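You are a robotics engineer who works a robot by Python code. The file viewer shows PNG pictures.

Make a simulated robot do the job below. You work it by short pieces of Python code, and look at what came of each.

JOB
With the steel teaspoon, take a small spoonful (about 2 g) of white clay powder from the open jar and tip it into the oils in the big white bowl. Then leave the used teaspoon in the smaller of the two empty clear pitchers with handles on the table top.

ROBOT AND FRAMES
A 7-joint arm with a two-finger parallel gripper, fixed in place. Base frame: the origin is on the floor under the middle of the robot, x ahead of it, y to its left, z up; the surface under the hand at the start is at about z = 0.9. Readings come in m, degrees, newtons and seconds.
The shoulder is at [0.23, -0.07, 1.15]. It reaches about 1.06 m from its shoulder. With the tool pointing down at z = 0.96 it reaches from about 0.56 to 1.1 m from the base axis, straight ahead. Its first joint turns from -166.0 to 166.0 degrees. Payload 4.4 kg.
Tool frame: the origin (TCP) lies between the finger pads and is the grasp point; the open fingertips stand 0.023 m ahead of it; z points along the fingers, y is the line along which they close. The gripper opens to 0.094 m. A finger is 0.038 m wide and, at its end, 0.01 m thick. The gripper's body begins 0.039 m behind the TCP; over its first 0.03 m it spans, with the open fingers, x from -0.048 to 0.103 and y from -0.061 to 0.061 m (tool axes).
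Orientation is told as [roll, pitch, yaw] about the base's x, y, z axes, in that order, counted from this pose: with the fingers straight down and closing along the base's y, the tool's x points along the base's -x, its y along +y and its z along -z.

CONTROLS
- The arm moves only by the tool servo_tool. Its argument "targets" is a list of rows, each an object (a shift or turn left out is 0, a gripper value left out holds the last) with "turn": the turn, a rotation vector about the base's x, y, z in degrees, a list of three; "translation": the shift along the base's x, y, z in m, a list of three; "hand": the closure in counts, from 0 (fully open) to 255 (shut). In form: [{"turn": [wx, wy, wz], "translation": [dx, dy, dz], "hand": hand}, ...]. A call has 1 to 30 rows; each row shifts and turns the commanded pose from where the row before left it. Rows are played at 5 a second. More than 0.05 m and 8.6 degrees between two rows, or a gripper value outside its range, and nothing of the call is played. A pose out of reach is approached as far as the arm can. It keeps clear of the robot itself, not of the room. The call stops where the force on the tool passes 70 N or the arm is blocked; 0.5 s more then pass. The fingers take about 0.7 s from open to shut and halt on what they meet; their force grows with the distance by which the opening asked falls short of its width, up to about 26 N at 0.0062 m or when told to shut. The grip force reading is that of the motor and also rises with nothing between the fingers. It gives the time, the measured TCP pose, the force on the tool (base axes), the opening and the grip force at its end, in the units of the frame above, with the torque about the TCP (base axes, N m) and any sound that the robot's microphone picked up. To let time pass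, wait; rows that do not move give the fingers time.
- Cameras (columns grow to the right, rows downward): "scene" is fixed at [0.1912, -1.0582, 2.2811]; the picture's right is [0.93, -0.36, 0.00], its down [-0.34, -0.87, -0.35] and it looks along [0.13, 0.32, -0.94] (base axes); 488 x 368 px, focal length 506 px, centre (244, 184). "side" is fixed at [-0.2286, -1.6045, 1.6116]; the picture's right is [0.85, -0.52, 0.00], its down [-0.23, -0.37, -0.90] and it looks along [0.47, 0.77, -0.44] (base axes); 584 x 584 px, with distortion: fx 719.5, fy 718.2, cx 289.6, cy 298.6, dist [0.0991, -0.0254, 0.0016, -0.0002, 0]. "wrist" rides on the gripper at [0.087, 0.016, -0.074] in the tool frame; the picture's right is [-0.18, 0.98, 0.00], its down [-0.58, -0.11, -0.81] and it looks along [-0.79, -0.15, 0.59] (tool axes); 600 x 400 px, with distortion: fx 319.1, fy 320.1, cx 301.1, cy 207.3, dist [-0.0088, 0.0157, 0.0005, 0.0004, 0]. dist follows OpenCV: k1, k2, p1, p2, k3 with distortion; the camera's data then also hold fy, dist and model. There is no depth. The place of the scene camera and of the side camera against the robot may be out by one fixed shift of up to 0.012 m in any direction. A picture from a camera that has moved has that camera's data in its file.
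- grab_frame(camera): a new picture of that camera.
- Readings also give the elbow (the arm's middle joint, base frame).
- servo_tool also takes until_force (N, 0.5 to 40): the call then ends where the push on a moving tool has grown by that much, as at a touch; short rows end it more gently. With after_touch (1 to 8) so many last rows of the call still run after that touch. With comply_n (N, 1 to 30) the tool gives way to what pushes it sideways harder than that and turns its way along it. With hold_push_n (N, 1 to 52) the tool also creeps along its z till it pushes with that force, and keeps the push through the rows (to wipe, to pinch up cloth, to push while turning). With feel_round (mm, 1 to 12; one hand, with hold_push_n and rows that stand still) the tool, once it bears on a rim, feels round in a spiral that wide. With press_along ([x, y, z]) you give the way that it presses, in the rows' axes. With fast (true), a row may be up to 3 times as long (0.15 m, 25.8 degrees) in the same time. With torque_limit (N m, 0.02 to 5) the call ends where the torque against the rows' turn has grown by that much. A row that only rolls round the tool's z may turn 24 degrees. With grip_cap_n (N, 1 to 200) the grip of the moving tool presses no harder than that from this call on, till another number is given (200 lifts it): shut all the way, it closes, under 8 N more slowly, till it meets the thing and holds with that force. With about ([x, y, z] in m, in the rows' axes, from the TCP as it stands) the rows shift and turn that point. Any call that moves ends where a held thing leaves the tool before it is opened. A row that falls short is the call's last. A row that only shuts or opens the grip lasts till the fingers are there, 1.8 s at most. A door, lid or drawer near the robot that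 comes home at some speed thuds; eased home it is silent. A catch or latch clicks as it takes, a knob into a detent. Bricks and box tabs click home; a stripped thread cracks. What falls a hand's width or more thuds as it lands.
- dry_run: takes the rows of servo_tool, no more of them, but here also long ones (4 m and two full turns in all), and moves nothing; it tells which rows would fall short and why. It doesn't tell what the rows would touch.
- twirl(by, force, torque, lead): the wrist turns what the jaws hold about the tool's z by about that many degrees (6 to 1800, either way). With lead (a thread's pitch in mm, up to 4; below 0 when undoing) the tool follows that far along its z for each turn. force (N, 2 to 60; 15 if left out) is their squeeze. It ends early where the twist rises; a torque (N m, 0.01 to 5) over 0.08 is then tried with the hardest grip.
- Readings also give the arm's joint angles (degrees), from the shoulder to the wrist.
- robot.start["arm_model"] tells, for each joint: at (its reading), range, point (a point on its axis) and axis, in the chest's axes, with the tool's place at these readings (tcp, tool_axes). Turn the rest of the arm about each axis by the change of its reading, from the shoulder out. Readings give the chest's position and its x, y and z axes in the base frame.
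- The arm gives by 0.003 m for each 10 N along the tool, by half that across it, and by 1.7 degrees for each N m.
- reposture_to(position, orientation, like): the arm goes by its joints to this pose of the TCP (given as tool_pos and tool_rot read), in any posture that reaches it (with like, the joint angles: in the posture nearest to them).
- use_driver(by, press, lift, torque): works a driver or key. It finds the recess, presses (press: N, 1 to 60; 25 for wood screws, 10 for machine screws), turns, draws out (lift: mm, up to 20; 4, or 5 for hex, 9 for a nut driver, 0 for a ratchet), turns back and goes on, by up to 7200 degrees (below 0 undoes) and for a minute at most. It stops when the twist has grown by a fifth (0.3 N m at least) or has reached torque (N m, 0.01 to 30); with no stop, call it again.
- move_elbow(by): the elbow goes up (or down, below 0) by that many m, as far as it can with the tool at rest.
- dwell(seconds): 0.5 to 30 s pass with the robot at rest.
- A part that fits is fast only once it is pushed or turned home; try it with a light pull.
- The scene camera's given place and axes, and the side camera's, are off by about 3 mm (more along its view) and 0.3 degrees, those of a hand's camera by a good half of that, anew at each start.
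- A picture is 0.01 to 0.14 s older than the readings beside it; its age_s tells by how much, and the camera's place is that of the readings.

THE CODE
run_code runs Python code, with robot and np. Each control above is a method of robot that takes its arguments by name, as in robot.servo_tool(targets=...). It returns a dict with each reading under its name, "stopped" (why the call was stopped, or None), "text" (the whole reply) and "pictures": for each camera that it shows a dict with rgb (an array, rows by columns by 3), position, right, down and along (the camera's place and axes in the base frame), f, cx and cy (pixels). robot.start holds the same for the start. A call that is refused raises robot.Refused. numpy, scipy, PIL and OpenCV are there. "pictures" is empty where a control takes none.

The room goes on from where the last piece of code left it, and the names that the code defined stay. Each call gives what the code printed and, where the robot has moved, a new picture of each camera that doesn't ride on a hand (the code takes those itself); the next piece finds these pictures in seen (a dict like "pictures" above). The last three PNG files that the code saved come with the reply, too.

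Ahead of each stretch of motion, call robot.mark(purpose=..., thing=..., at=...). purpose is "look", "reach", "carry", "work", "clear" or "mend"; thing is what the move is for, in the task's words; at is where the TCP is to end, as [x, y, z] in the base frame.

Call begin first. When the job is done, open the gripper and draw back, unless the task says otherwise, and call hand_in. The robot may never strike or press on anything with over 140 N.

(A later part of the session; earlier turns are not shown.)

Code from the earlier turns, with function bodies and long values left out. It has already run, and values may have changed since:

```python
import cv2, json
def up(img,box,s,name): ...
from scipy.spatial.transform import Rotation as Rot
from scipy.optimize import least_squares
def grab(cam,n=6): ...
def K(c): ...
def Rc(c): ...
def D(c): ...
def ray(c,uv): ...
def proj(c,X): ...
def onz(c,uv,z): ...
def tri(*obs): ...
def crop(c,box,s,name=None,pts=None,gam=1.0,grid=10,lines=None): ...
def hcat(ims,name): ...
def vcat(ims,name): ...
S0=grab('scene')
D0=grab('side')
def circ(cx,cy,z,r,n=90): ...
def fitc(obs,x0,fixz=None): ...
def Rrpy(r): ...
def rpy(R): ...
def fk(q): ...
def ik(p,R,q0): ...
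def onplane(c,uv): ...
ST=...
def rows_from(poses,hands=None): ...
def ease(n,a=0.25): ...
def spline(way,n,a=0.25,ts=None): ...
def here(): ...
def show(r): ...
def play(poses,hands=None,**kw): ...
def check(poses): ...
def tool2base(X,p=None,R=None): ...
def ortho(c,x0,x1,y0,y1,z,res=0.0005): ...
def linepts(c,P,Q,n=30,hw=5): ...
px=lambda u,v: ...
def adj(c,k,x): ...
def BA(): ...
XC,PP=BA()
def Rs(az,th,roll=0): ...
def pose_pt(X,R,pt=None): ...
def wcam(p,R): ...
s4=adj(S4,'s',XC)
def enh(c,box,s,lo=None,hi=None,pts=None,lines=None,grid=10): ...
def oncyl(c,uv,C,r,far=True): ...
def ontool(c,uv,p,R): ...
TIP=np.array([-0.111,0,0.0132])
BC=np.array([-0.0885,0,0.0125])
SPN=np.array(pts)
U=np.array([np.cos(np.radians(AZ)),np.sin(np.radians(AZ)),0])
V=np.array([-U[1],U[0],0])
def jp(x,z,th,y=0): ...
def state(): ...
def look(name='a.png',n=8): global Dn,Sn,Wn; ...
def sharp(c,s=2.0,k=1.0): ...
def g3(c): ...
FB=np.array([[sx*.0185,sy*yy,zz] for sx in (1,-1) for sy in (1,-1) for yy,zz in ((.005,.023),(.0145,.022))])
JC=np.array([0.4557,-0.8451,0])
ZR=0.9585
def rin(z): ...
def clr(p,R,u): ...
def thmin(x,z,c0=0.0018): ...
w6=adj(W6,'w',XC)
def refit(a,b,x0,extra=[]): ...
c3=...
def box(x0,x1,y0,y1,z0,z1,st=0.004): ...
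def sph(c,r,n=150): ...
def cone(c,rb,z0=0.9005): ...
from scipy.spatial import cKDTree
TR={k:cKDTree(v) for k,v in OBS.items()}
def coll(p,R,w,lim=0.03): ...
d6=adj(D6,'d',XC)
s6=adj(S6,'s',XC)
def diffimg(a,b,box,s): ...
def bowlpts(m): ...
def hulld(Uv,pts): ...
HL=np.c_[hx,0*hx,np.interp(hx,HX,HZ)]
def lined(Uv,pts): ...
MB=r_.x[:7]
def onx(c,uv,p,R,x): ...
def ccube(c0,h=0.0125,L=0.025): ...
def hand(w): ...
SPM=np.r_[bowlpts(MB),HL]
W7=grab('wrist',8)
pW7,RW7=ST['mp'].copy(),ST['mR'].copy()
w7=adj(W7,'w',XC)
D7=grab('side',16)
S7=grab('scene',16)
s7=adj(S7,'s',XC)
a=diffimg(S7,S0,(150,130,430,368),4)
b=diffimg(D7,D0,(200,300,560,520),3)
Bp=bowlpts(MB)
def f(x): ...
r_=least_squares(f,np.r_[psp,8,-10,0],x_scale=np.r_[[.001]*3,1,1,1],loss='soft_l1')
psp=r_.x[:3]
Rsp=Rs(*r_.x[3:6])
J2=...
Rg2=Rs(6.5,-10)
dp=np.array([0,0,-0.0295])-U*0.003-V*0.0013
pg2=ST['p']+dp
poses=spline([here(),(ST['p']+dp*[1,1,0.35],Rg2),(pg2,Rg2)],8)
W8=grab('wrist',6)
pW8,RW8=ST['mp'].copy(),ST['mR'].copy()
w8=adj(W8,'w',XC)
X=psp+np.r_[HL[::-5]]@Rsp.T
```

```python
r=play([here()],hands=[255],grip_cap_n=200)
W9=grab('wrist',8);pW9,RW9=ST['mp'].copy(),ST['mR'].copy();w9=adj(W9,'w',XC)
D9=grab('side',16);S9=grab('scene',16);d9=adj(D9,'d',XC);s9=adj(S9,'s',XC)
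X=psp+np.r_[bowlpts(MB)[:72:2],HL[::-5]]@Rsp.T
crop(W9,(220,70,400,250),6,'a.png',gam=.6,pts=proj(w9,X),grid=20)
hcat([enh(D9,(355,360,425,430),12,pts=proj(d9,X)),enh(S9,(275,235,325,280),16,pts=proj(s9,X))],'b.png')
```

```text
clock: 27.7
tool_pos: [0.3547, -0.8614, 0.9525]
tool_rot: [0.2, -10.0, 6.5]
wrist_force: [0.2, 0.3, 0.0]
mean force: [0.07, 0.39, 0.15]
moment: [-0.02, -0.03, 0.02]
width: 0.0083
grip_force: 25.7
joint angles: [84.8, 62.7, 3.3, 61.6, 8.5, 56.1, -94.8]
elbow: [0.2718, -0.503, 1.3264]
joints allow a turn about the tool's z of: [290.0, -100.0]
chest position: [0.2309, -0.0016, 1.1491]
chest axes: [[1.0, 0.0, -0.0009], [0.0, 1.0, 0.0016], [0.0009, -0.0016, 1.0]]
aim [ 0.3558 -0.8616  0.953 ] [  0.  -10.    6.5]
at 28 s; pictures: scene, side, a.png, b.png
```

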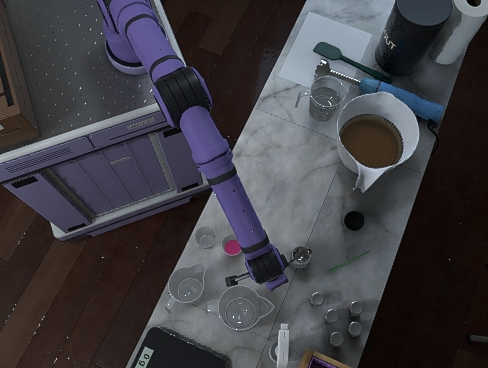

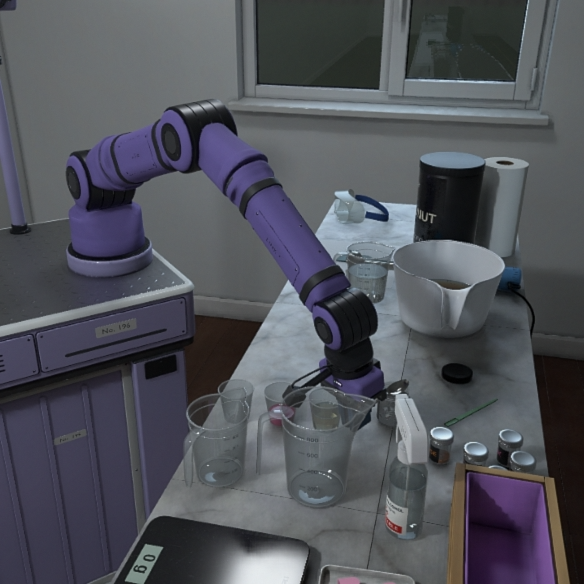

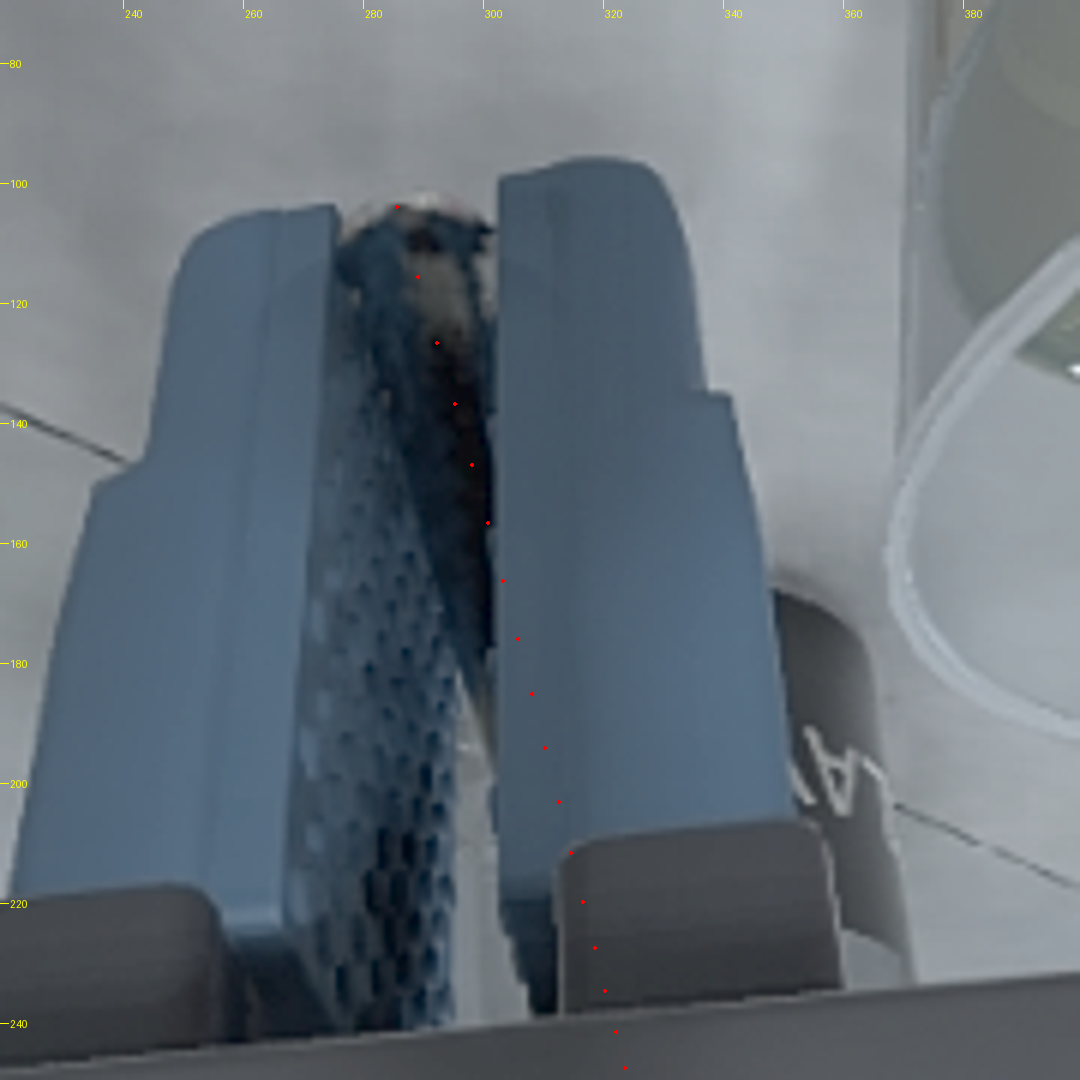

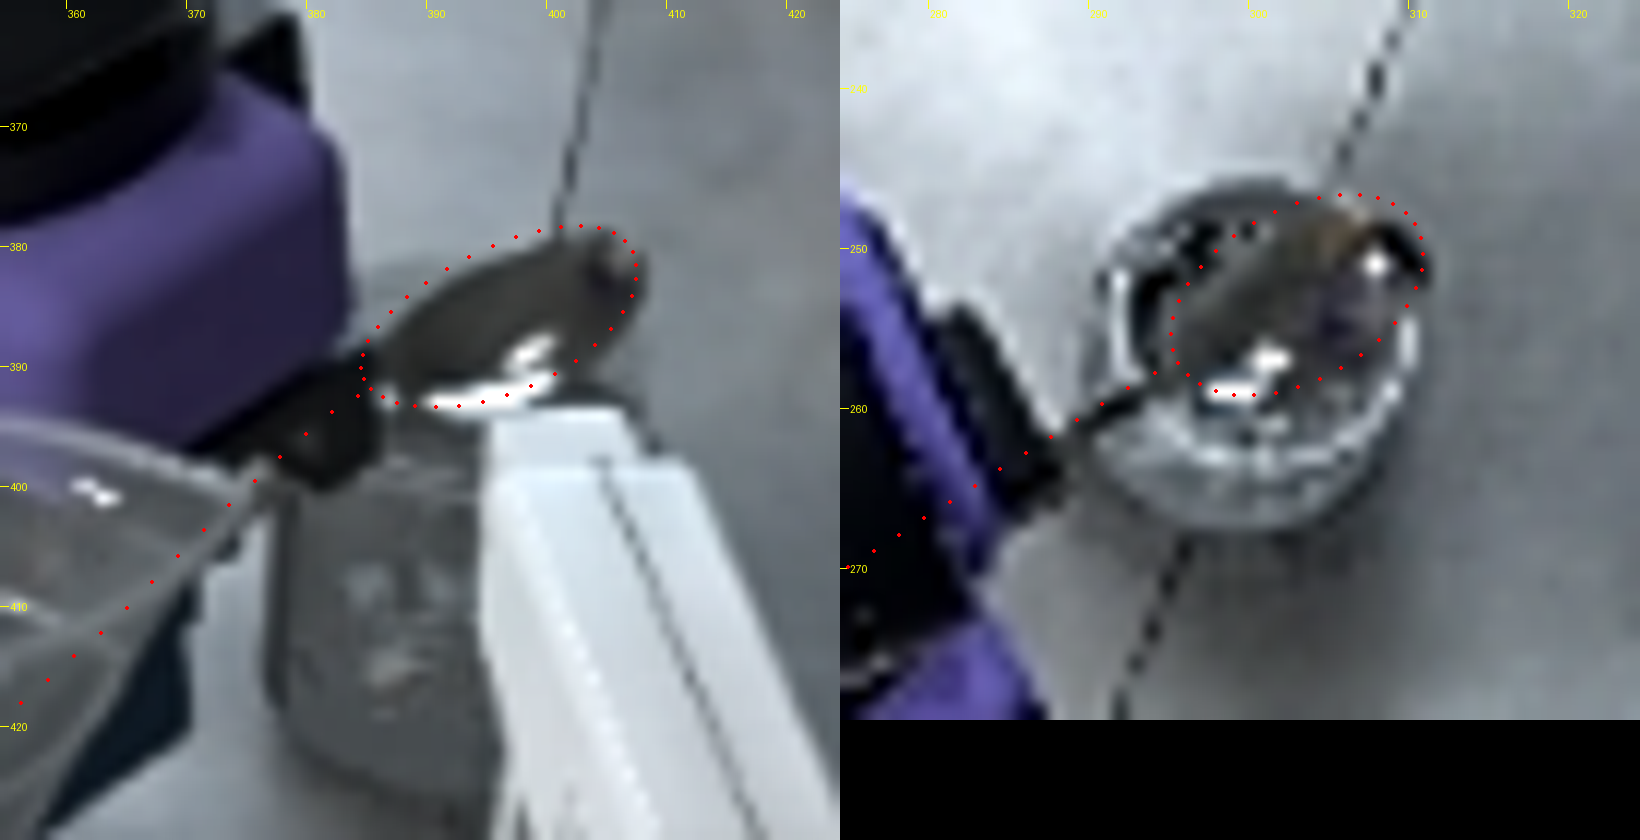

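```python
def ring_scene(c,C0):
    g=c['rgb'].astype(np.float32).mean(2);best=None
    for dx in np.arange(-.005,.0051,.00025):
        for dy in np.arange(-.005,.0051,.00025):
            u=proj(c,circ(C0[0]+dx,C0[1]+dy,0.954,0.0243,60)).astype(np.float32);v=cv2.remap(g,u[None,:,0],u[None,:,1],cv2.INTER_CUBIC)[0]
            sc=np.minimum(v,np.percentile(v,90)).mean()
            if best is None or sc>best[0]:best=(sc,C0[0]+dx,C0[1]+dy)
    return np.array(best[1:])
j0=ring_scene(s4,[.454,-.845]);j1=ring_scene(s9,[.441,-.848]);j1b=ring_scene(s7,[.441,-.848]);print(j0,j1,j1b,j1-j0)
JC0=JC.copy();JC=JC0+np.r_[(j1+j1b)/2-j0,0];print('jar now',JC)
# spoon in the new grip
def setgrip(ex,ez,tilt,roll=0,ey=0.0,yw=0):
    global SPN,TIP,BC,GR,GT
    GR=Rot.from_euler('xyz',[roll,tilt,yw],degrees=True).as_matrix();GT=np.array([ex,ey,ez])-GR@HL[-1]
    Bp=bowlpts(MB);w=np.interp(HL[:,0],[-0.066,-0.045,-0.004,0.028],[.0022,.0023,.0043,.0045])
    Hh=np.r_[HL+np.c_[0*w,w,0*w+.001],HL+np.c_[0*w,-w,0*w+.001]]
    SPN=np.r_[Bp,Hh]@GR.T+GT;TIP=GR@Bp[36]+GT;BC=GR@np.array([MB[0],0,MB[1]])+GT
setgrip(0.0232,0.0143,-0.9);print(TIP,BC,'was',(psp+Rsp@bowlpts(MB)[36]-pW9)@RW9)
TR.pop('spoon')
TR['jar']=cKDTree(np.vstack([circ(JC[0],JC[1],z,0.024 if z>.945 else .027,80) for z in np.arange(.903,.959,.002)]))
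p0=ST['p'].copy();pe,Re=jp(0.006,0.966,70)
way=[here(),(p0+[0.0005,0.0005,0.022],Rs(6.3,-8)),jp(0.024,0.982,12),jp(0.014,0.976,42),(pe,Re)]
poses=spline(way,17)
for p,R in poses:print(p,np.round(rpy(R)),np.round(clr(p,R,U),4),coll(p,R,0.0083,0.012))
check(poses)
```

```text
[ 0.4543 -0.8448] [ 0.4413 -0.8468] [ 0.4413 -0.8468] [-0.013 -0.002]
jar now [ 0.4427 -0.8471  0.    ]
[-0.1161  0.      0.0054] [-0.0935  0.      0.007 ] was [-0.116   0.0041  0.0052]
[ 0.356  -0.8615  0.9584] [  0. -10.   6.] [-0.083   0.0049  0.9395] {'fing-cup3': 0.0067, 'cam-big': 0.0076}
[ 0.3563 -0.8612  0.9724] [ 0. -8.  6.] [-0.0865  0.015   0.9539] {'fing-cup3': 0.0095, 'cam-big': 0.0086}
[ 0.3561 -0.8602  0.9845] [ 0. -4.  6.] [0.0219 0.0197 0.9676] {'fing-cup3': 0.009}
[ 0.3556 -0.8581  0.995 ] [0. 1. 6.] [0.0241 0.0208 0.977 ] {}
[ 0.3549 -0.8559  1.0039] [0. 7. 5.] [0.0246 0.02   0.9761] {}
[ 0.3547 -0.8547  1.0131] [ 0. 13.  5.] [0.0245 0.0198 0.9758] {}
[ 0.3562 -0.8543  1.0234] [ 0. 19.  5.] [0.0248 0.0201 0.9762] {}
[ 0.3596 -0.8539  1.0337] [ 0. 25.  5.] [0.0259 0.0205 0.9769] {}
[ 0.3643 -0.8537  1.0435] [ 0. 31.  5.] [0.0266 0.0206 0.9773] {}
[ 0.3696 -0.8534  1.052 ] [-0. 37.  5.] [0.0267 0.0202 0.9769] {}
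[ 0.3752 -0.853   1.0585] [-0. 43.  5.] [0.0256 0.019  0.975 ] {}
[ 0.3817 -0.8524  1.064 ] [ 0. 49.  5.] [0.0235 0.0182 0.9726] {}
[ 0.3897 -0.8517  1.0689] [ 0. 55.  5.] [0.0221 0.0179 0.9705] {}
[ 0.3986 -0.851   1.0728] [-0. 61.  5.] [0.0208 0.0178 0.9688] {}
[ 0.4066 -0.8503  1.0753] [ 0. 66.  5.] [0.02   0.0175 0.9673] {}
[ 0.4122 -0.8498  1.0766] [-0. 69.  5.] [0.0195 0.0172 0.9663] {}
[ 0.4142 -0.8496  1.0769] [-0. 70.  5.] [0.0193 0.017  0.966 ] {}
max step 0.013942766993488355 6.0651465184823765 17
every row is in reach
at 28 s; pictures: scene, side
```

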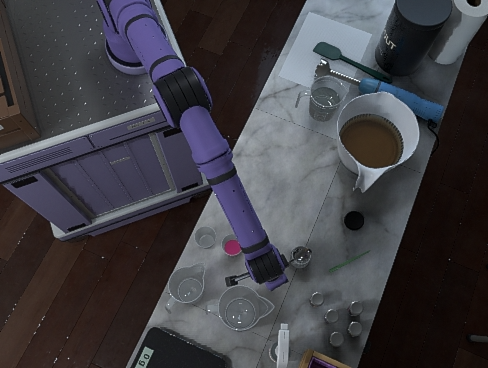

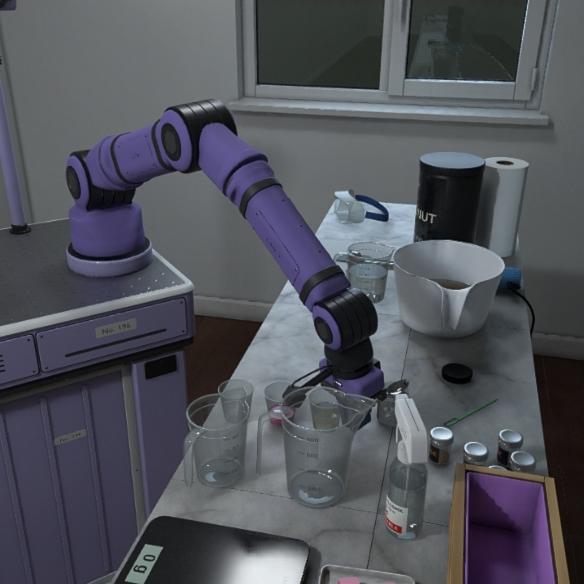

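```python
robot.mark(purpose='carry',thing='steel teaspoon to the open jar',at=[float(x) for x in pe])
r=play(poses)
state()
D10=grab('side',20);S10=grab('scene',20);W10=grab('wrist',8);pW10,RW10=ST['mp'].copy(),ST['mR'].copy()
d10=adj(D10,'d',XC);s10=adj(S10,'s',XC);w10=adj(W10,'w',XC)
X=tool2base(np.r_[SPN[:72:4],SPN[576::6]])
hcat([enh(D10,(362,330,422,430),11,pts=np.r_[proj(d10,X),proj(d10,tool2base(FB))],lines=[proj(d10,circ(JC[0],JC[1],ZR,0.0235))]),enh(S10,(280,230,320,275),18,lines=[proj(s10,circ(JC[0],JC[1],.954,0.0243))])],'a.png')
crop(W10,(200,70,420,260),5,'b.png',gam=.6,lines=[proj(w10,circ(JC[0],JC[1],.954,0.0243))],grid=20)
```

```text
clock: 31.6
tool_pos: [0.4139, -0.8492, 1.0768]
tool_rot: [0.1, 70.2, 5.2]
wrist_force: [0.3, -0.1, -0.2]
moment: [0.02, 0.01, 0.03]
width: 0.0083
grip_force: 25.9
joint angles: [52.5, 72.3, -35.8, 47.8, -33.1, 86.9, -68.1]
elbow: [0.4854, -0.4474, 1.258]
joints allow a turn about the tool's z of: [270.0, -110.0]
chest position: [0.2313, -0.0015, 1.149]
chest axes: [[1.0, 0.0, -0.0013], [0.0, 1.0, 0.0016], [0.0013, -0.0016, 1.0]]
aim [ 0.4142 -0.8496  1.0769] [-0. 70.  5.]
tip in jar frame 0.0053 0.0005 0.9658 clr [0.0184 0.0168 0.9658]
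at 32 s; pictures: scene, side, a.png, b.png
```

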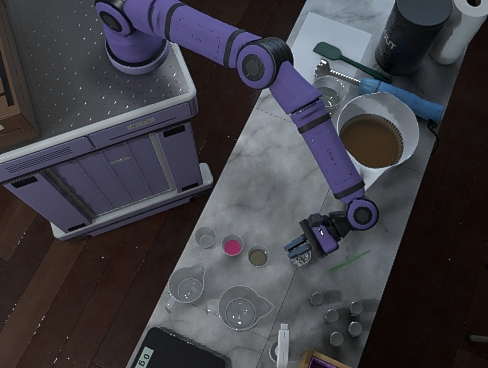

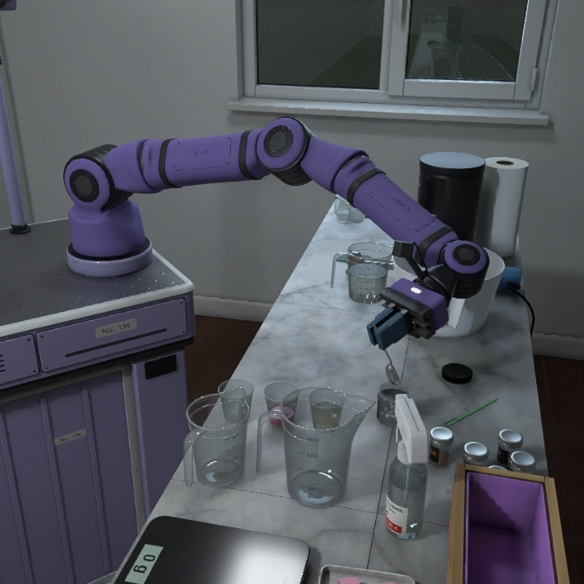

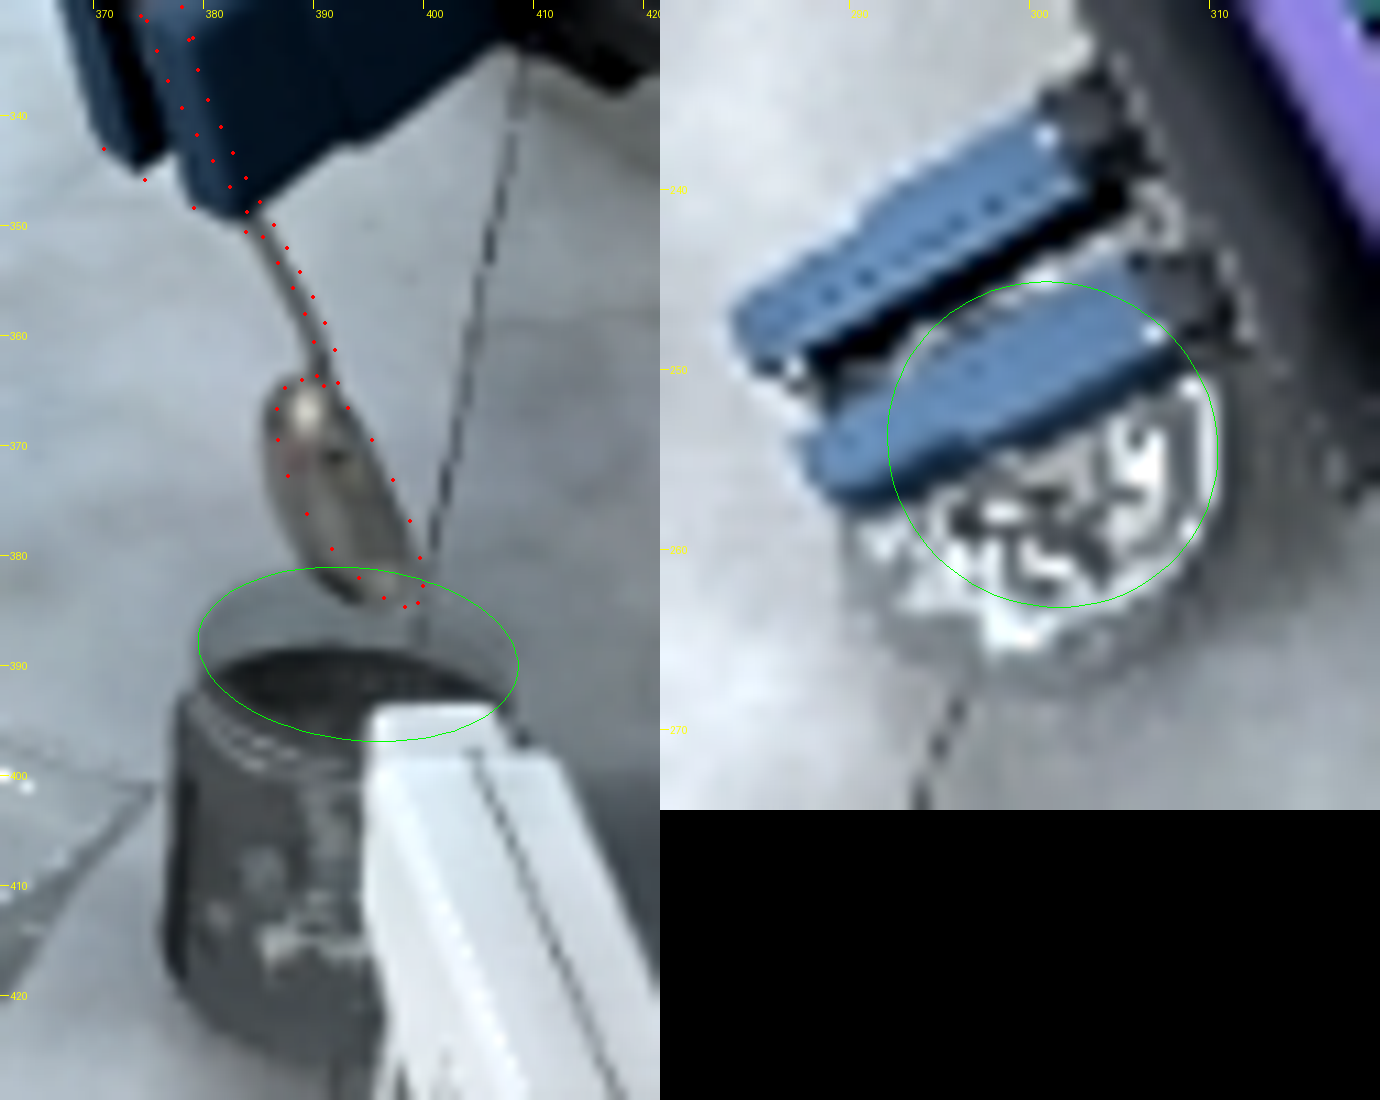

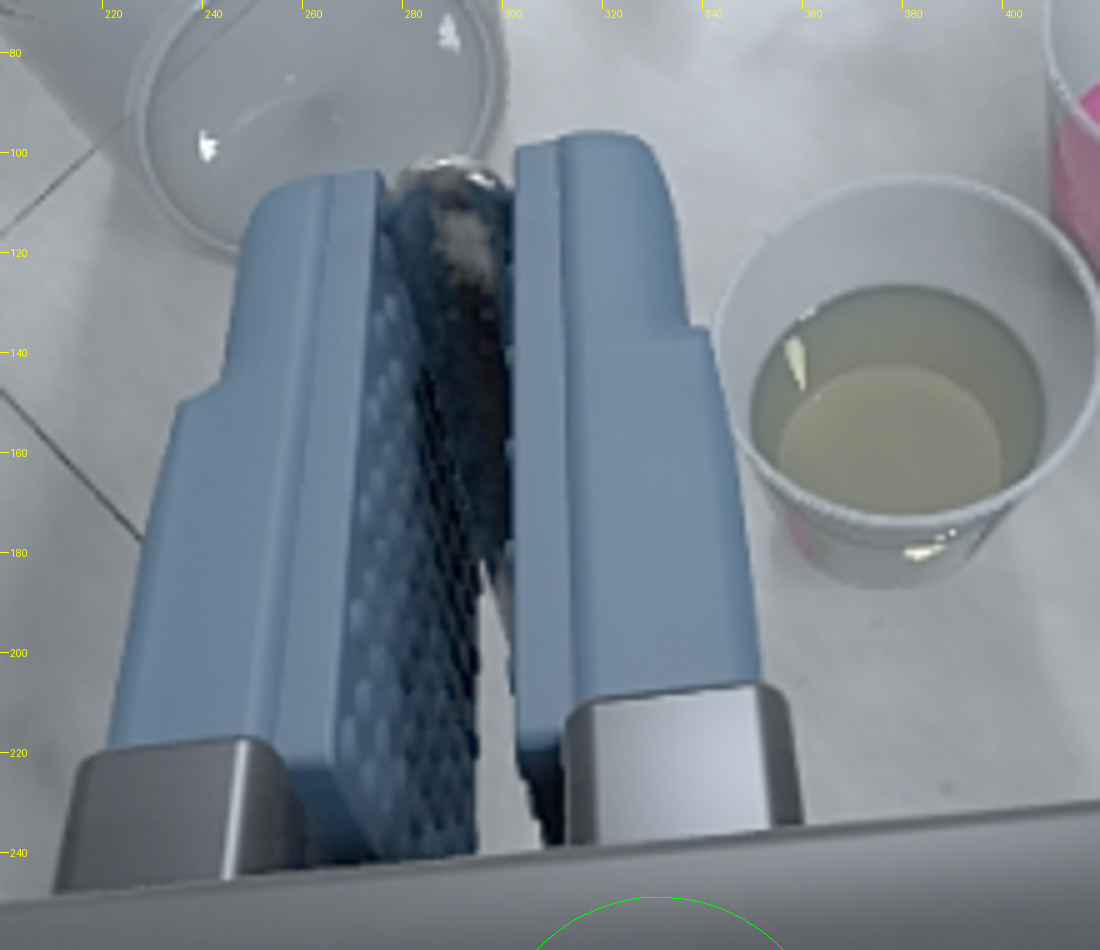

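```python
zs=[0.961,0.956,0.951,0.946,0.941,0.936,0.931,0.926,0.921,0.917,0.914,0.911,0.909,0.9075,0.9068]
xs=np.interp(zs,[0.9068,0.911,0.918,0.928,0.945,0.966],[0.002,-0.0005,-0.001,0.000,0.004,0.006])
ths=np.interp(zs,[0.9068,0.912,0.92,0.966],[71,73,73.5,70])
poses=[jp(x,z,th) for x,z,th in zip(xs,zs,ths)]
for (p,R),z in zip(poses,zs):print(z,np.round(clr(p,R,U),4))
robot.mark(purpose='work',thing='scoop white clay powder from the open jar with the teaspoon',at=[float(x) for x in jp(0.011,0.9065,63)[0]])
def look(name='a.png',n=10):
    global Dn,Sn,Wn
    Dn=grab('side',n);Sn=grab('scene',n);Wn=grab('wrist',3);d=adj(Dn,'d',XC);s=adj(Sn,'s',XC);X=tool2base(np.r_[SPN[:72:6],SPN[576::8]])
    hcat([enh(Dn,(352,350,422,430),11,pts=proj(d,X),lines=[proj(d,circ(JC[0],JC[1],ZR,0.0235))]),enh(Sn,(278,232,322,275),14,lines=[proj(s,circ(JC[0],JC[1],.954,0.0243))]),crop(Wn,(265,90,315,225),6,gam=.5,grid=20)],name)
r=play(poses,until_force=3.0)
state()
if r['stopped'] is None:
    xs=[0.0035,0.005,0.0065,0.008,0.0095,0.011]
    ths=[max(thmin(x,0.9065,0.0035),t) for x,t in zip(xs,[69.5,68,66.5,65,0,0])];print(ths)
    r=play([jp(x,0.9065,th) for x,th in zip(xs,ths)],until_force=3.0,torque_limit=0.15)
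    state()
look()
```

```text
0.961 [0.0156 0.0144 0.961 ]
0.956 [0.0125 0.0121 0.956 ]
0.951 [0.0103 0.0106 0.951 ]
0.946 [0.0087 0.0105 0.946 ]
0.941 [0.0073 0.0121 0.941 ]
0.936 [0.0058 0.0175 0.936 ]
0.931 [0.0043 0.0207 0.931 ]
0.926 [0.0035 1.     0.926 ]
0.921 [0.0032 1.     0.921 ]
0.917 [0.0032 1.     0.917 ]
0.914 [0.0033 1.     0.914 ]
0.911 [0.0039 1.     0.911 ]
0.909 [0.0052 0.0207 0.909 ]
0.9075 [0.0062 0.0185 0.9075]
0.9068 [0.0066 0.0175 0.9068]
clock: 35.3
tool_pos: [0.4121, -0.8485, 1.0187]
tool_rot: [-0.2, 71.1, 4.9]
wrist_force: [-0.5, -0.4, 0.0]
moment: [0.02, -0.01, 0.0]
width: 0.0083
grip_force: 25.8
joint angles: [52.9, 76.8, -35.3, 46.8, -32.7, 85.7, -64.8]
elbow: [0.4904, -0.4535, 1.2196]
joints allow a turn about the tool's z of: [260.0, -110.0]
chest position: [0.2313, -0.0014, 1.149]
chest axes: [[1.0, 0.0, -0.0012], [0.0, 1.0, 0.0015], [0.0012, -0.0015, 1.0]]
aim [ 0.4122 -0.8498  1.0183] [-0. 71.  5.]
tip in jar frame 0.0018 0.0012 0.9071 clr [0.0062 0.0163 0.9071]
[69.5, 68, 66.5, 65, np.float64(62.0), np.float64(60.75)]
clock: 37.5
tool_pos: [0.4025, -0.8487, 1.0104]
tool_rot: [0.7, 61.0, 5.7]
wrist_force: [0.7, -0.4, 0.7]
moment: [0.06, 0.02, 0.01]
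width: 0.0083
grip_force: 26.2
joint angles: [54.9, 73.1, -31.3, 50.3, -28.5, 80.4, -65.4]
elbow: [0.4767, -0.4581, 1.2501]
joints allow a turn about the tool's z of: [260.0, -110.0]
chest position: [0.2313, -0.0015, 1.149]
chest axes: [[1.0, 0.0, -0.0012], [0.0, 1.0, 0.0016], [0.0012, -0.0016, 1.0]]
aim [ 0.4019 -0.8507  1.0104] [ 0.   60.75  5.  ]
tip in jar frame 0.0113 0.0026 0.9063 clr [0.0036 0.0092 0.9063]
at 40 s; pictures: scene, side, a.png
```

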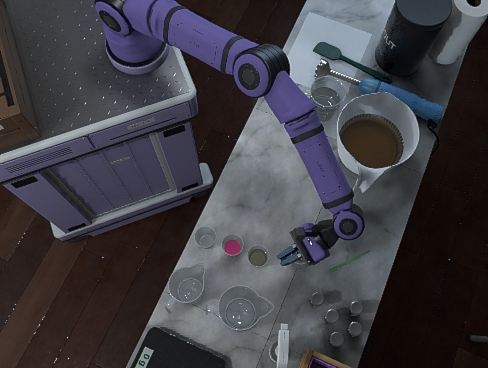

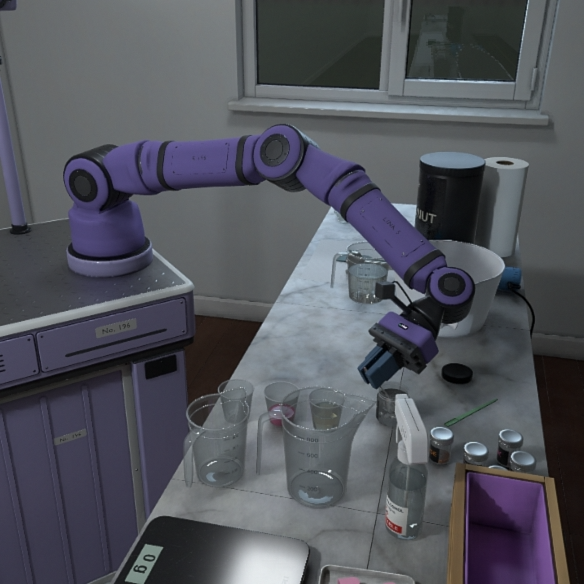

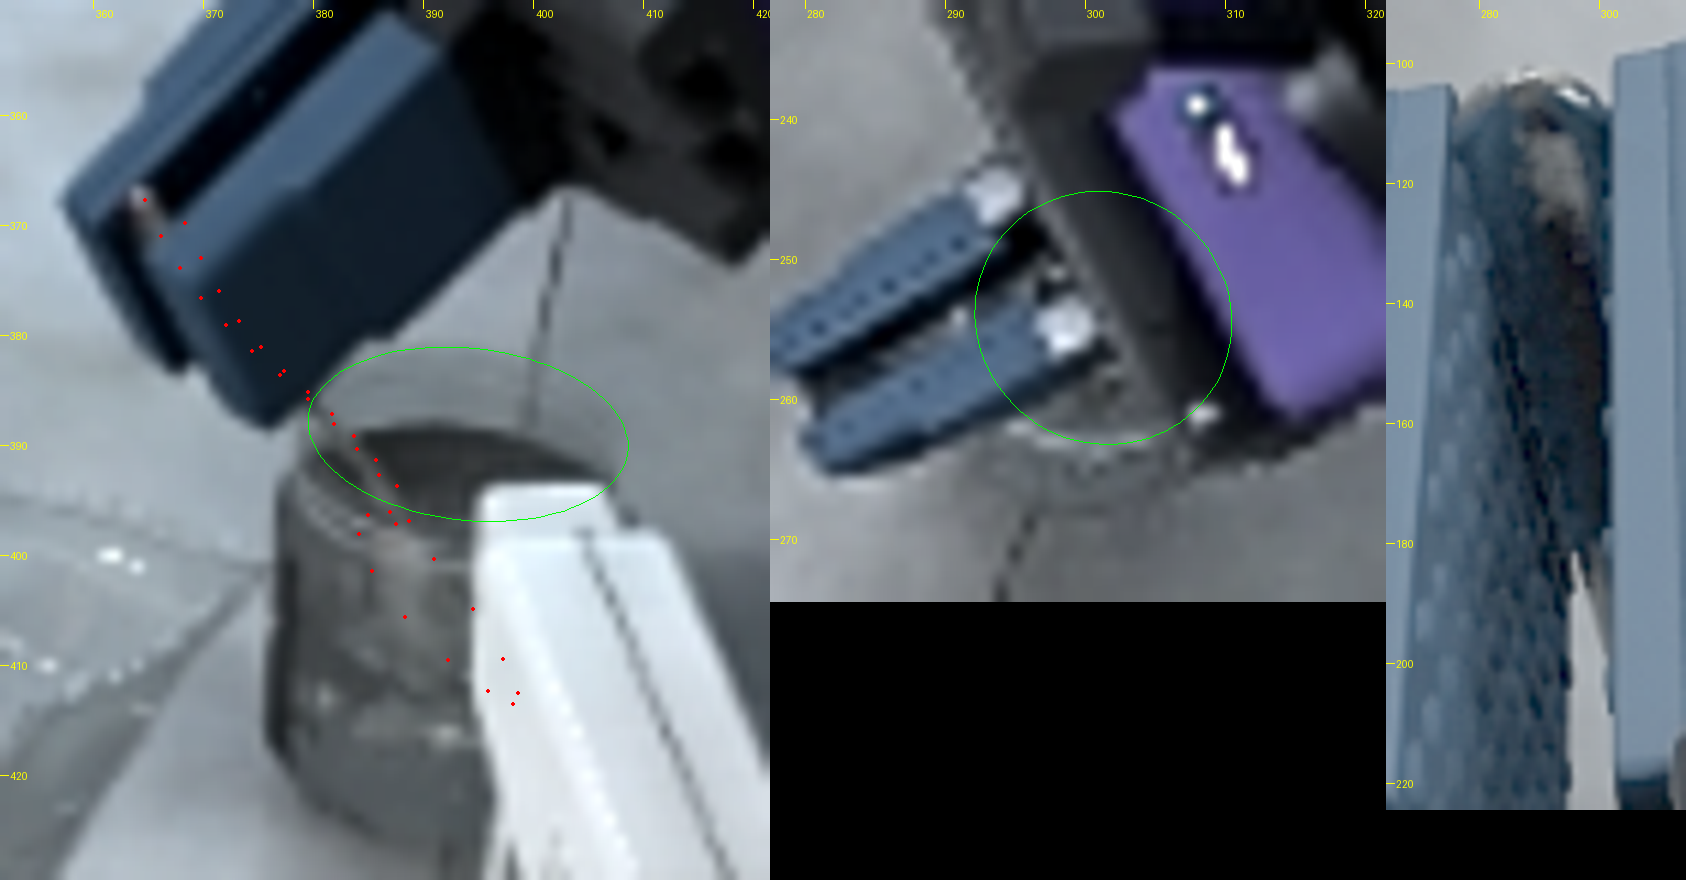

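```python
def jarshift(a,b):
    A_=a['rgb'].astype(np.float32).mean(2);B_=b['rgb'].astype(np.float32).mean(2)
    def e(G,ax_,sl,sign):
        pr=G[sl].mean(ax_);gr=np.maximum(sign*np.diff(pr),0)**2;return (gr*np.arange(len(gr))).sum()/gr.sum()
    du=e(B_,0,np.s_[408:417,373:383],-1)-e(A_,0,np.s_[408:417,373:383],-1)
    dv=e(B_,1,np.s_[384:393,390:397],-1)-e(A_,1,np.s_[384:393,390:397],-1)
    d=adj(a,'d',XC);X0=onz(d,(393,389),0.94);X1=onz(d,(393+du,389+dv),0.94);s=X1-X0
    print('du,dv',round(du,2),round(dv,2),'shift U,V',round(s@U,4),round(s@V,4));return s
sh=jarshift(D10,Dn)
hcat([enh(D10,(370,376,415,430),14),enh(Dn,(370,376,415,430),14)],'a.png')
```

```text
du,dv -0.76 -0.14 shift U,V -0.0007 0.0011
at 40 s; pictures: a.png
```

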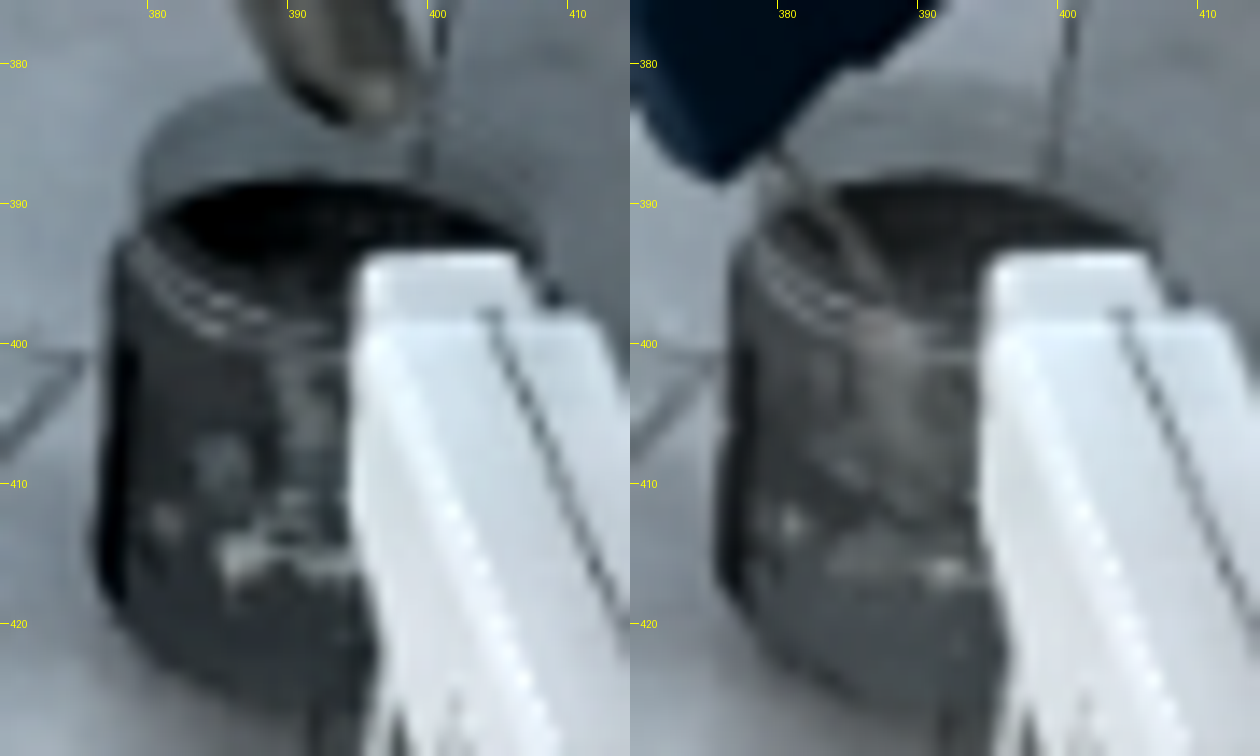

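```python
JC=JC+np.r_[sh[:2],0]
xs=[0.0135,0.015,0.0165,0.018,0.0195,0.021,0.022,0.0228,0.023]
zs=[0.9065,0.9065,0.9065,0.9065,0.9066,0.907,0.908,0.9095,0.911]
ths=[thmin(x,z,0.0042) for x,z in zip(xs,zs)];print(ths)
poses=[jp(x,z,th,y=-0.002) for x,z,th in zip(xs,zs,ths)]
robot.mark(purpose='work',thing='scoop white clay powder from the open jar with the teaspoon',at=[float(x) for x in poses[-1][0]])
r=play(poses,until_force=3.0,torque_limit=0.15)
state();Dp=Dn;look();sh=jarshift(Dp,Dn)
```

```text
[np.float64(59.75), np.float64(58.5), np.float64(57.5), np.float64(56.75), np.float64(55.75), np.float64(54.5), np.float64(53.25), np.float64(51.75), np.float64(50.75)]
clock: 42.6
tool_pos: [0.3968, -0.8522, 1.0048]
tool_rot: [0.1, 50.7, 5.2]
wrist_force: [0.9, -0.4, -0.6]
moment: [-0.01, 0.01, 0.05]
width: 0.0083
grip_force: 25.9
joint angles: [57.6, 69.9, -27.2, 52.7, -24.0, 75.5, -66.6]
elbow: [0.4545, -0.4624, 1.2761]
joints allow a turn about the tool's z of: [270.0, -110.0]
chest position: [0.2313, -0.0015, 1.149]
chest axes: [[1.0, 0.0001, -0.0012], [-0.0001, 1.0, 0.0016], [0.0012, -0.0016, 1.0]]
aim [ 0.396  -0.8521  1.0043] [-0.   50.75  5.  ]
tip in jar frame 0.0239 -0.0019 0.9116 clr [0.0051 0.0015 0.9113]
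du,dv 0.31 -0.17 shift U,V 0.0008 0.0001
at 45 s; pictures: scene, side, a.png
```

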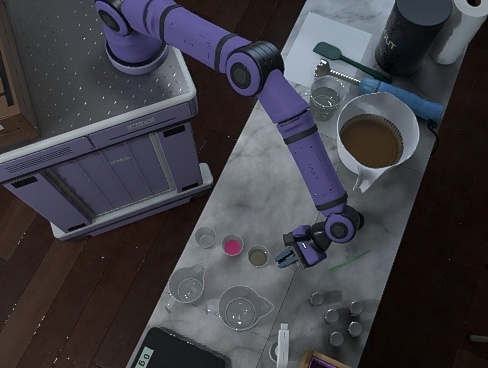

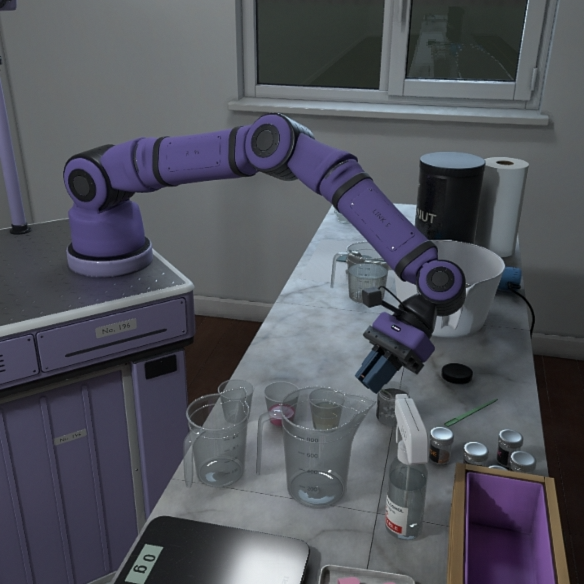

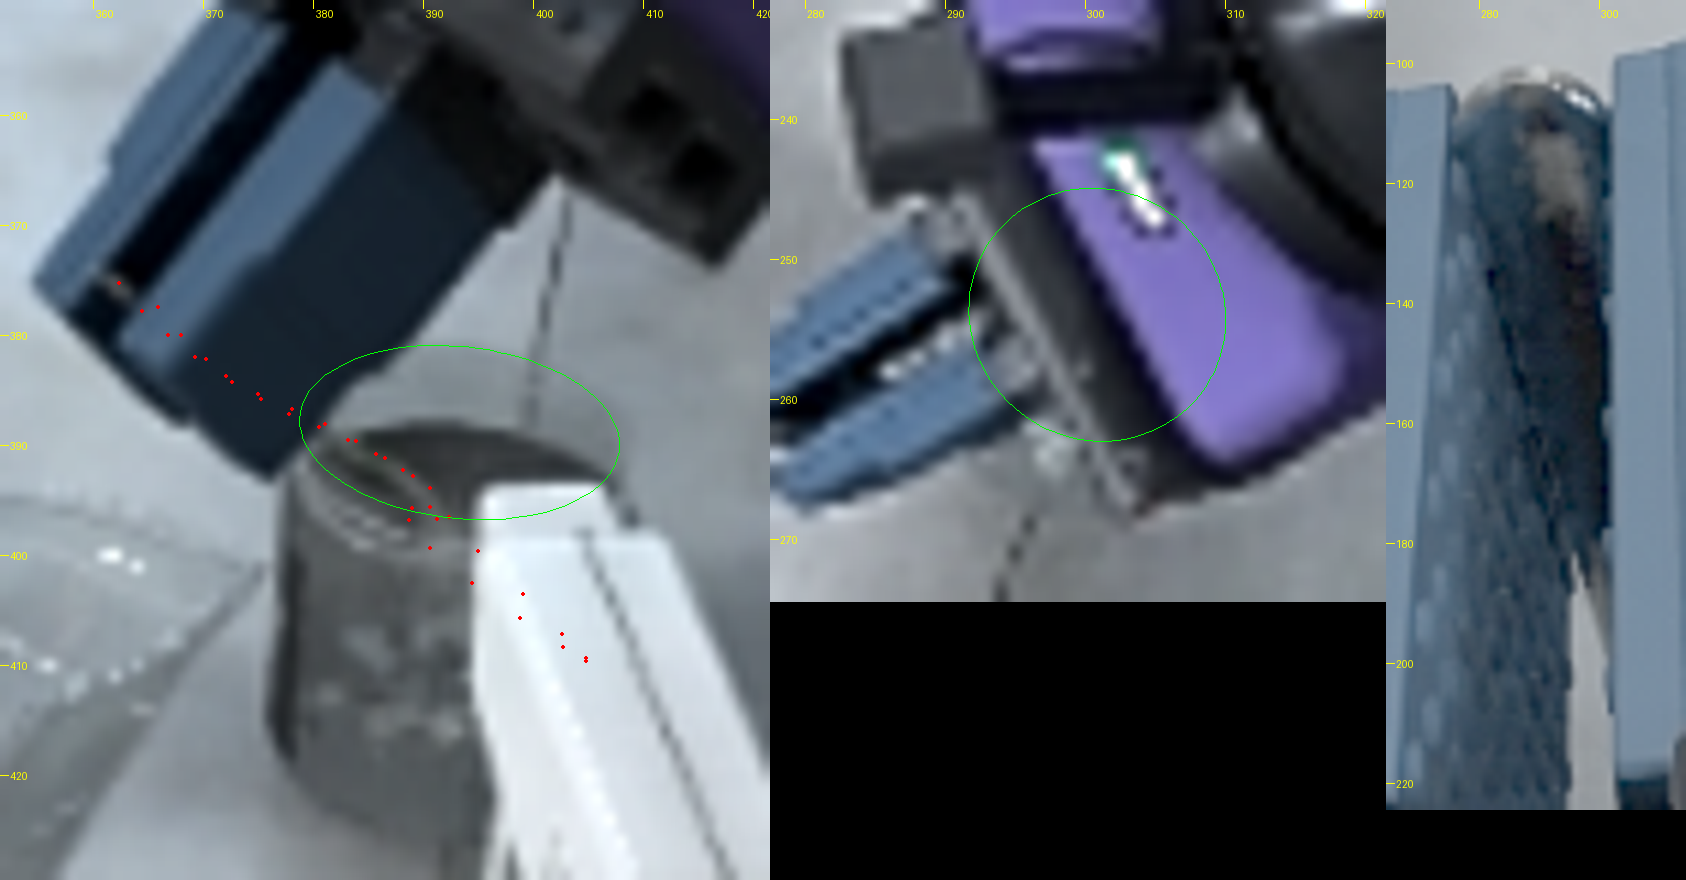

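```python
JC=JC+np.r_[sh[:2],0]
TR['jar']=cKDTree(np.vstack([circ(JC[0],JC[1],z,0.024 if z>.945 else .027,80) for z in np.arange(.903,.959,.002)]))
zs=np.r_[0.9125,np.arange(0.9145,0.9566,0.002),0.959,0.962,0.965,0.968,0.9705,0.972]
xs=np.interp(zs,[0.912,0.928,0.940,0.958,0.972],[0.0226,0.0226,0.0192,0.0192,0.021])
ths=np.array([thmin(x,z,0.0038) if z<0.957 else 0 for x,z in zip(xs,zs)],float)
ths[-6:]=[8,5,2.5,0.8,0,-0.5]
poses=[jp(x,z,th,y=-0.001) for x,z,th in zip(xs,zs,ths)]
for (p,R),x,z,th in zip(poses,xs,zs,ths):print(round(x,4),round(z,4),th,np.round(clr(p,R,U),4),coll(p,R,0.0083,0.012))
check(poses)
```

```text
0.0226 0.9125 49.5 [0.0038 0.0029 0.9122] {}
0.0226 0.9145 48.25 [0.0039 0.0029 0.9142] {}
0.0226 0.9165 46.75 [0.0038 0.0029 0.9161] {}
0.0226 0.9185 45.25 [0.0038 0.0029 0.918 ] {}
0.0226 0.9205 43.75 [0.0039 0.0029 0.92  ] {}
0.0226 0.9225 42.0 [0.0038 0.0029 0.9219] {}
0.0226 0.9245 40.25 [0.0038 0.0029 0.9237] {}
0.0226 0.9265 38.5 [0.0038 0.0029 0.9256] {}
0.0225 0.9285 36.75 [0.0038 0.003  0.9274] {}
0.0219 0.9305 35.5 [0.0038 0.0036 0.9293] {}
0.0213 0.9325 34.25 [0.0037 0.0041 0.9311] {}
0.0208 0.9345 33.0 [0.0037 0.0047 0.9329] {}
0.0202 0.9365 33.0 [0.0038 0.0053 0.9349] {}
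0.0196 0.9385 33.25 [0.0038 0.0058 0.937 ] {}
0.0192 0.9405 33.0 [0.0038 0.0059 0.9389] {}
0.0192 0.9425 31.5 [0.0037 0.0048 0.9407] {}
0.0192 0.9445 29.75 [0.0037 0.0036 0.9425] {}
0.0192 0.9465 28.25 [0.0038 0.0028 0.9442] {}
0.0192 0.9485 26.5 [0.0038 0.0028 0.9459] {}
0.0192 0.9505 24.25 [0.0038 0.0028 0.9474] {}
0.0192 0.9525 21.75 [0.0037 0.0028 0.9489] {}
0.0192 0.9545 19.25 [0.0037 0.0028 0.9502] {}
0.0192 0.9565 16.75 [0.0039 0.0028 0.9516] {}
0.0193 0.959 8.0 [0.0014 0.0027 0.9513] {'fing-cup3': 0.003}
0.0197 0.962 5.0 [0.0021 0.0038 0.9533] {'fing-cup3': 0.0025}
0.0201 0.965 2.5 [0.0032 0.0056 0.9555] {'fing-cup3': 0.0026}
0.0205 0.968 0.8 [0.005  0.0075 0.9579] {'fing-cup3': 0.0025}
0.0208 0.9705 0.0 [0.0068 0.0093 0.9599] {'fing-cup3': 0.0024}
0.021 0.972 -0.5 [0.008  0.0102 0.9603] {'fing-cup3': 0.0026}
max step 0.015286862612907433 8.75 29
every row is in reach
at 48 s; pictures: scene, side
```

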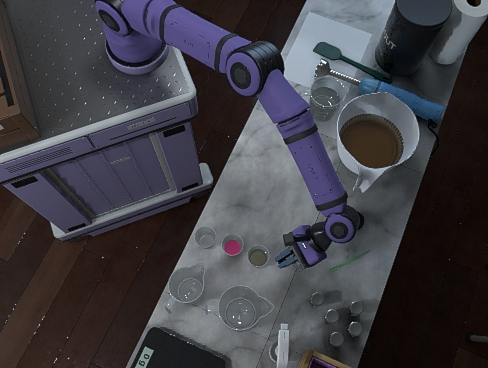

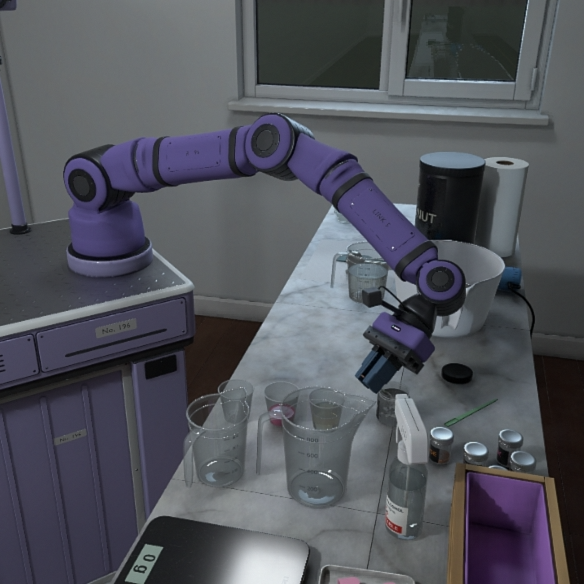

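```python
zs=np.r_[0.9125,np.linspace(0.9145,0.9565,20),0.9592,0.9622,0.9655,0.969,0.9725,0.976,0.979,0.981]
xs=np.interp(zs,[0.912,0.928,0.940,0.958,0.981],[0.0226,0.0226,0.0194,0.0194,0.021])
ths=np.array([thmin(x,z,0.0036) if z<0.957 else 0 for x,z in zip(xs,zs)],float)
ths=np.minimum.accumulate(ths);ths[-8:]=[13.8,11.2,8.8,6.5,4.4,2.6,1.2,0.5]
poses=[jp(x,z,th,y=-0.001) for x,z,th in zip(xs,zs,ths)]
print(min(clr(p,R,U)[0] for p,R in poses[:21]),[coll(p,R,0.0083,0.012) for p,R in poses[-8:]])
robot.mark(purpose='work',thing='lift the spoonful of white clay powder out of the jar',at=[float(x) for x in poses[-1][0]])
r=play(poses)
state()
D11=grab('side',20);S11=grab('scene',20);W11=grab('wrist',6);pW11,RW11=ST['mp'].copy(),ST['mR'].copy()
d11=adj(D11,'d',XC);s11=adj(S11,'s',XC);X=tool2base(SPN[:72:4])
hcat([enh(D11,(368,358,418,428),15,pts=proj(d11,X)),enh(S11,(284,234,320,274),24,pts=proj(s11,X))],'a.png')
crop(W11,(150,0,450,260),4,'b.png',gam=.7,grid=20)
```

```text
0.003426033588951711 [{}, {'fing-cup3': 0.0105}, {'fing-cup3': 0.0093}, {'fing-cup3': 0.0083}, {'fing-cup3': 0.0077}, {'fing-cup3': 0.0075}, {'fing-cup3': 0.0075}, {'fing-cup3': 0.008}]
clock: 54.5
tool_pos: [0.3476, -0.8554, 0.9873]
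tool_rot: [0.0, 0.8, 5.3]
wrist_force: [-0.4, 0.2, -0.3]
moment: [0.02, -0.01, 0.01]
width: 0.0083
grip_force: 26.2
joint angles: [80.5, 58.9, -1.6, 63.8, 0.8, 57.2, -87.0]
elbow: [0.2998, -0.4883, 1.3558]
joints allow a turn about the tool's z of: [290.0, -110.0]
chest position: [0.2309, -0.0015, 1.1491]
chest axes: [[1.0, 0.0, -0.0009], [0.0, 1.0, 0.0016], [0.0009, -0.0016, 1.0]]
aim [ 0.3481 -0.8552  0.9874] [0.  0.5 5. ]
tip in jar frame 0.0204 -0.0005 0.9802 clr [0.0157 0.0178 0.9702]
at 55 s; pictures: scene, side, a.png, b.png
```

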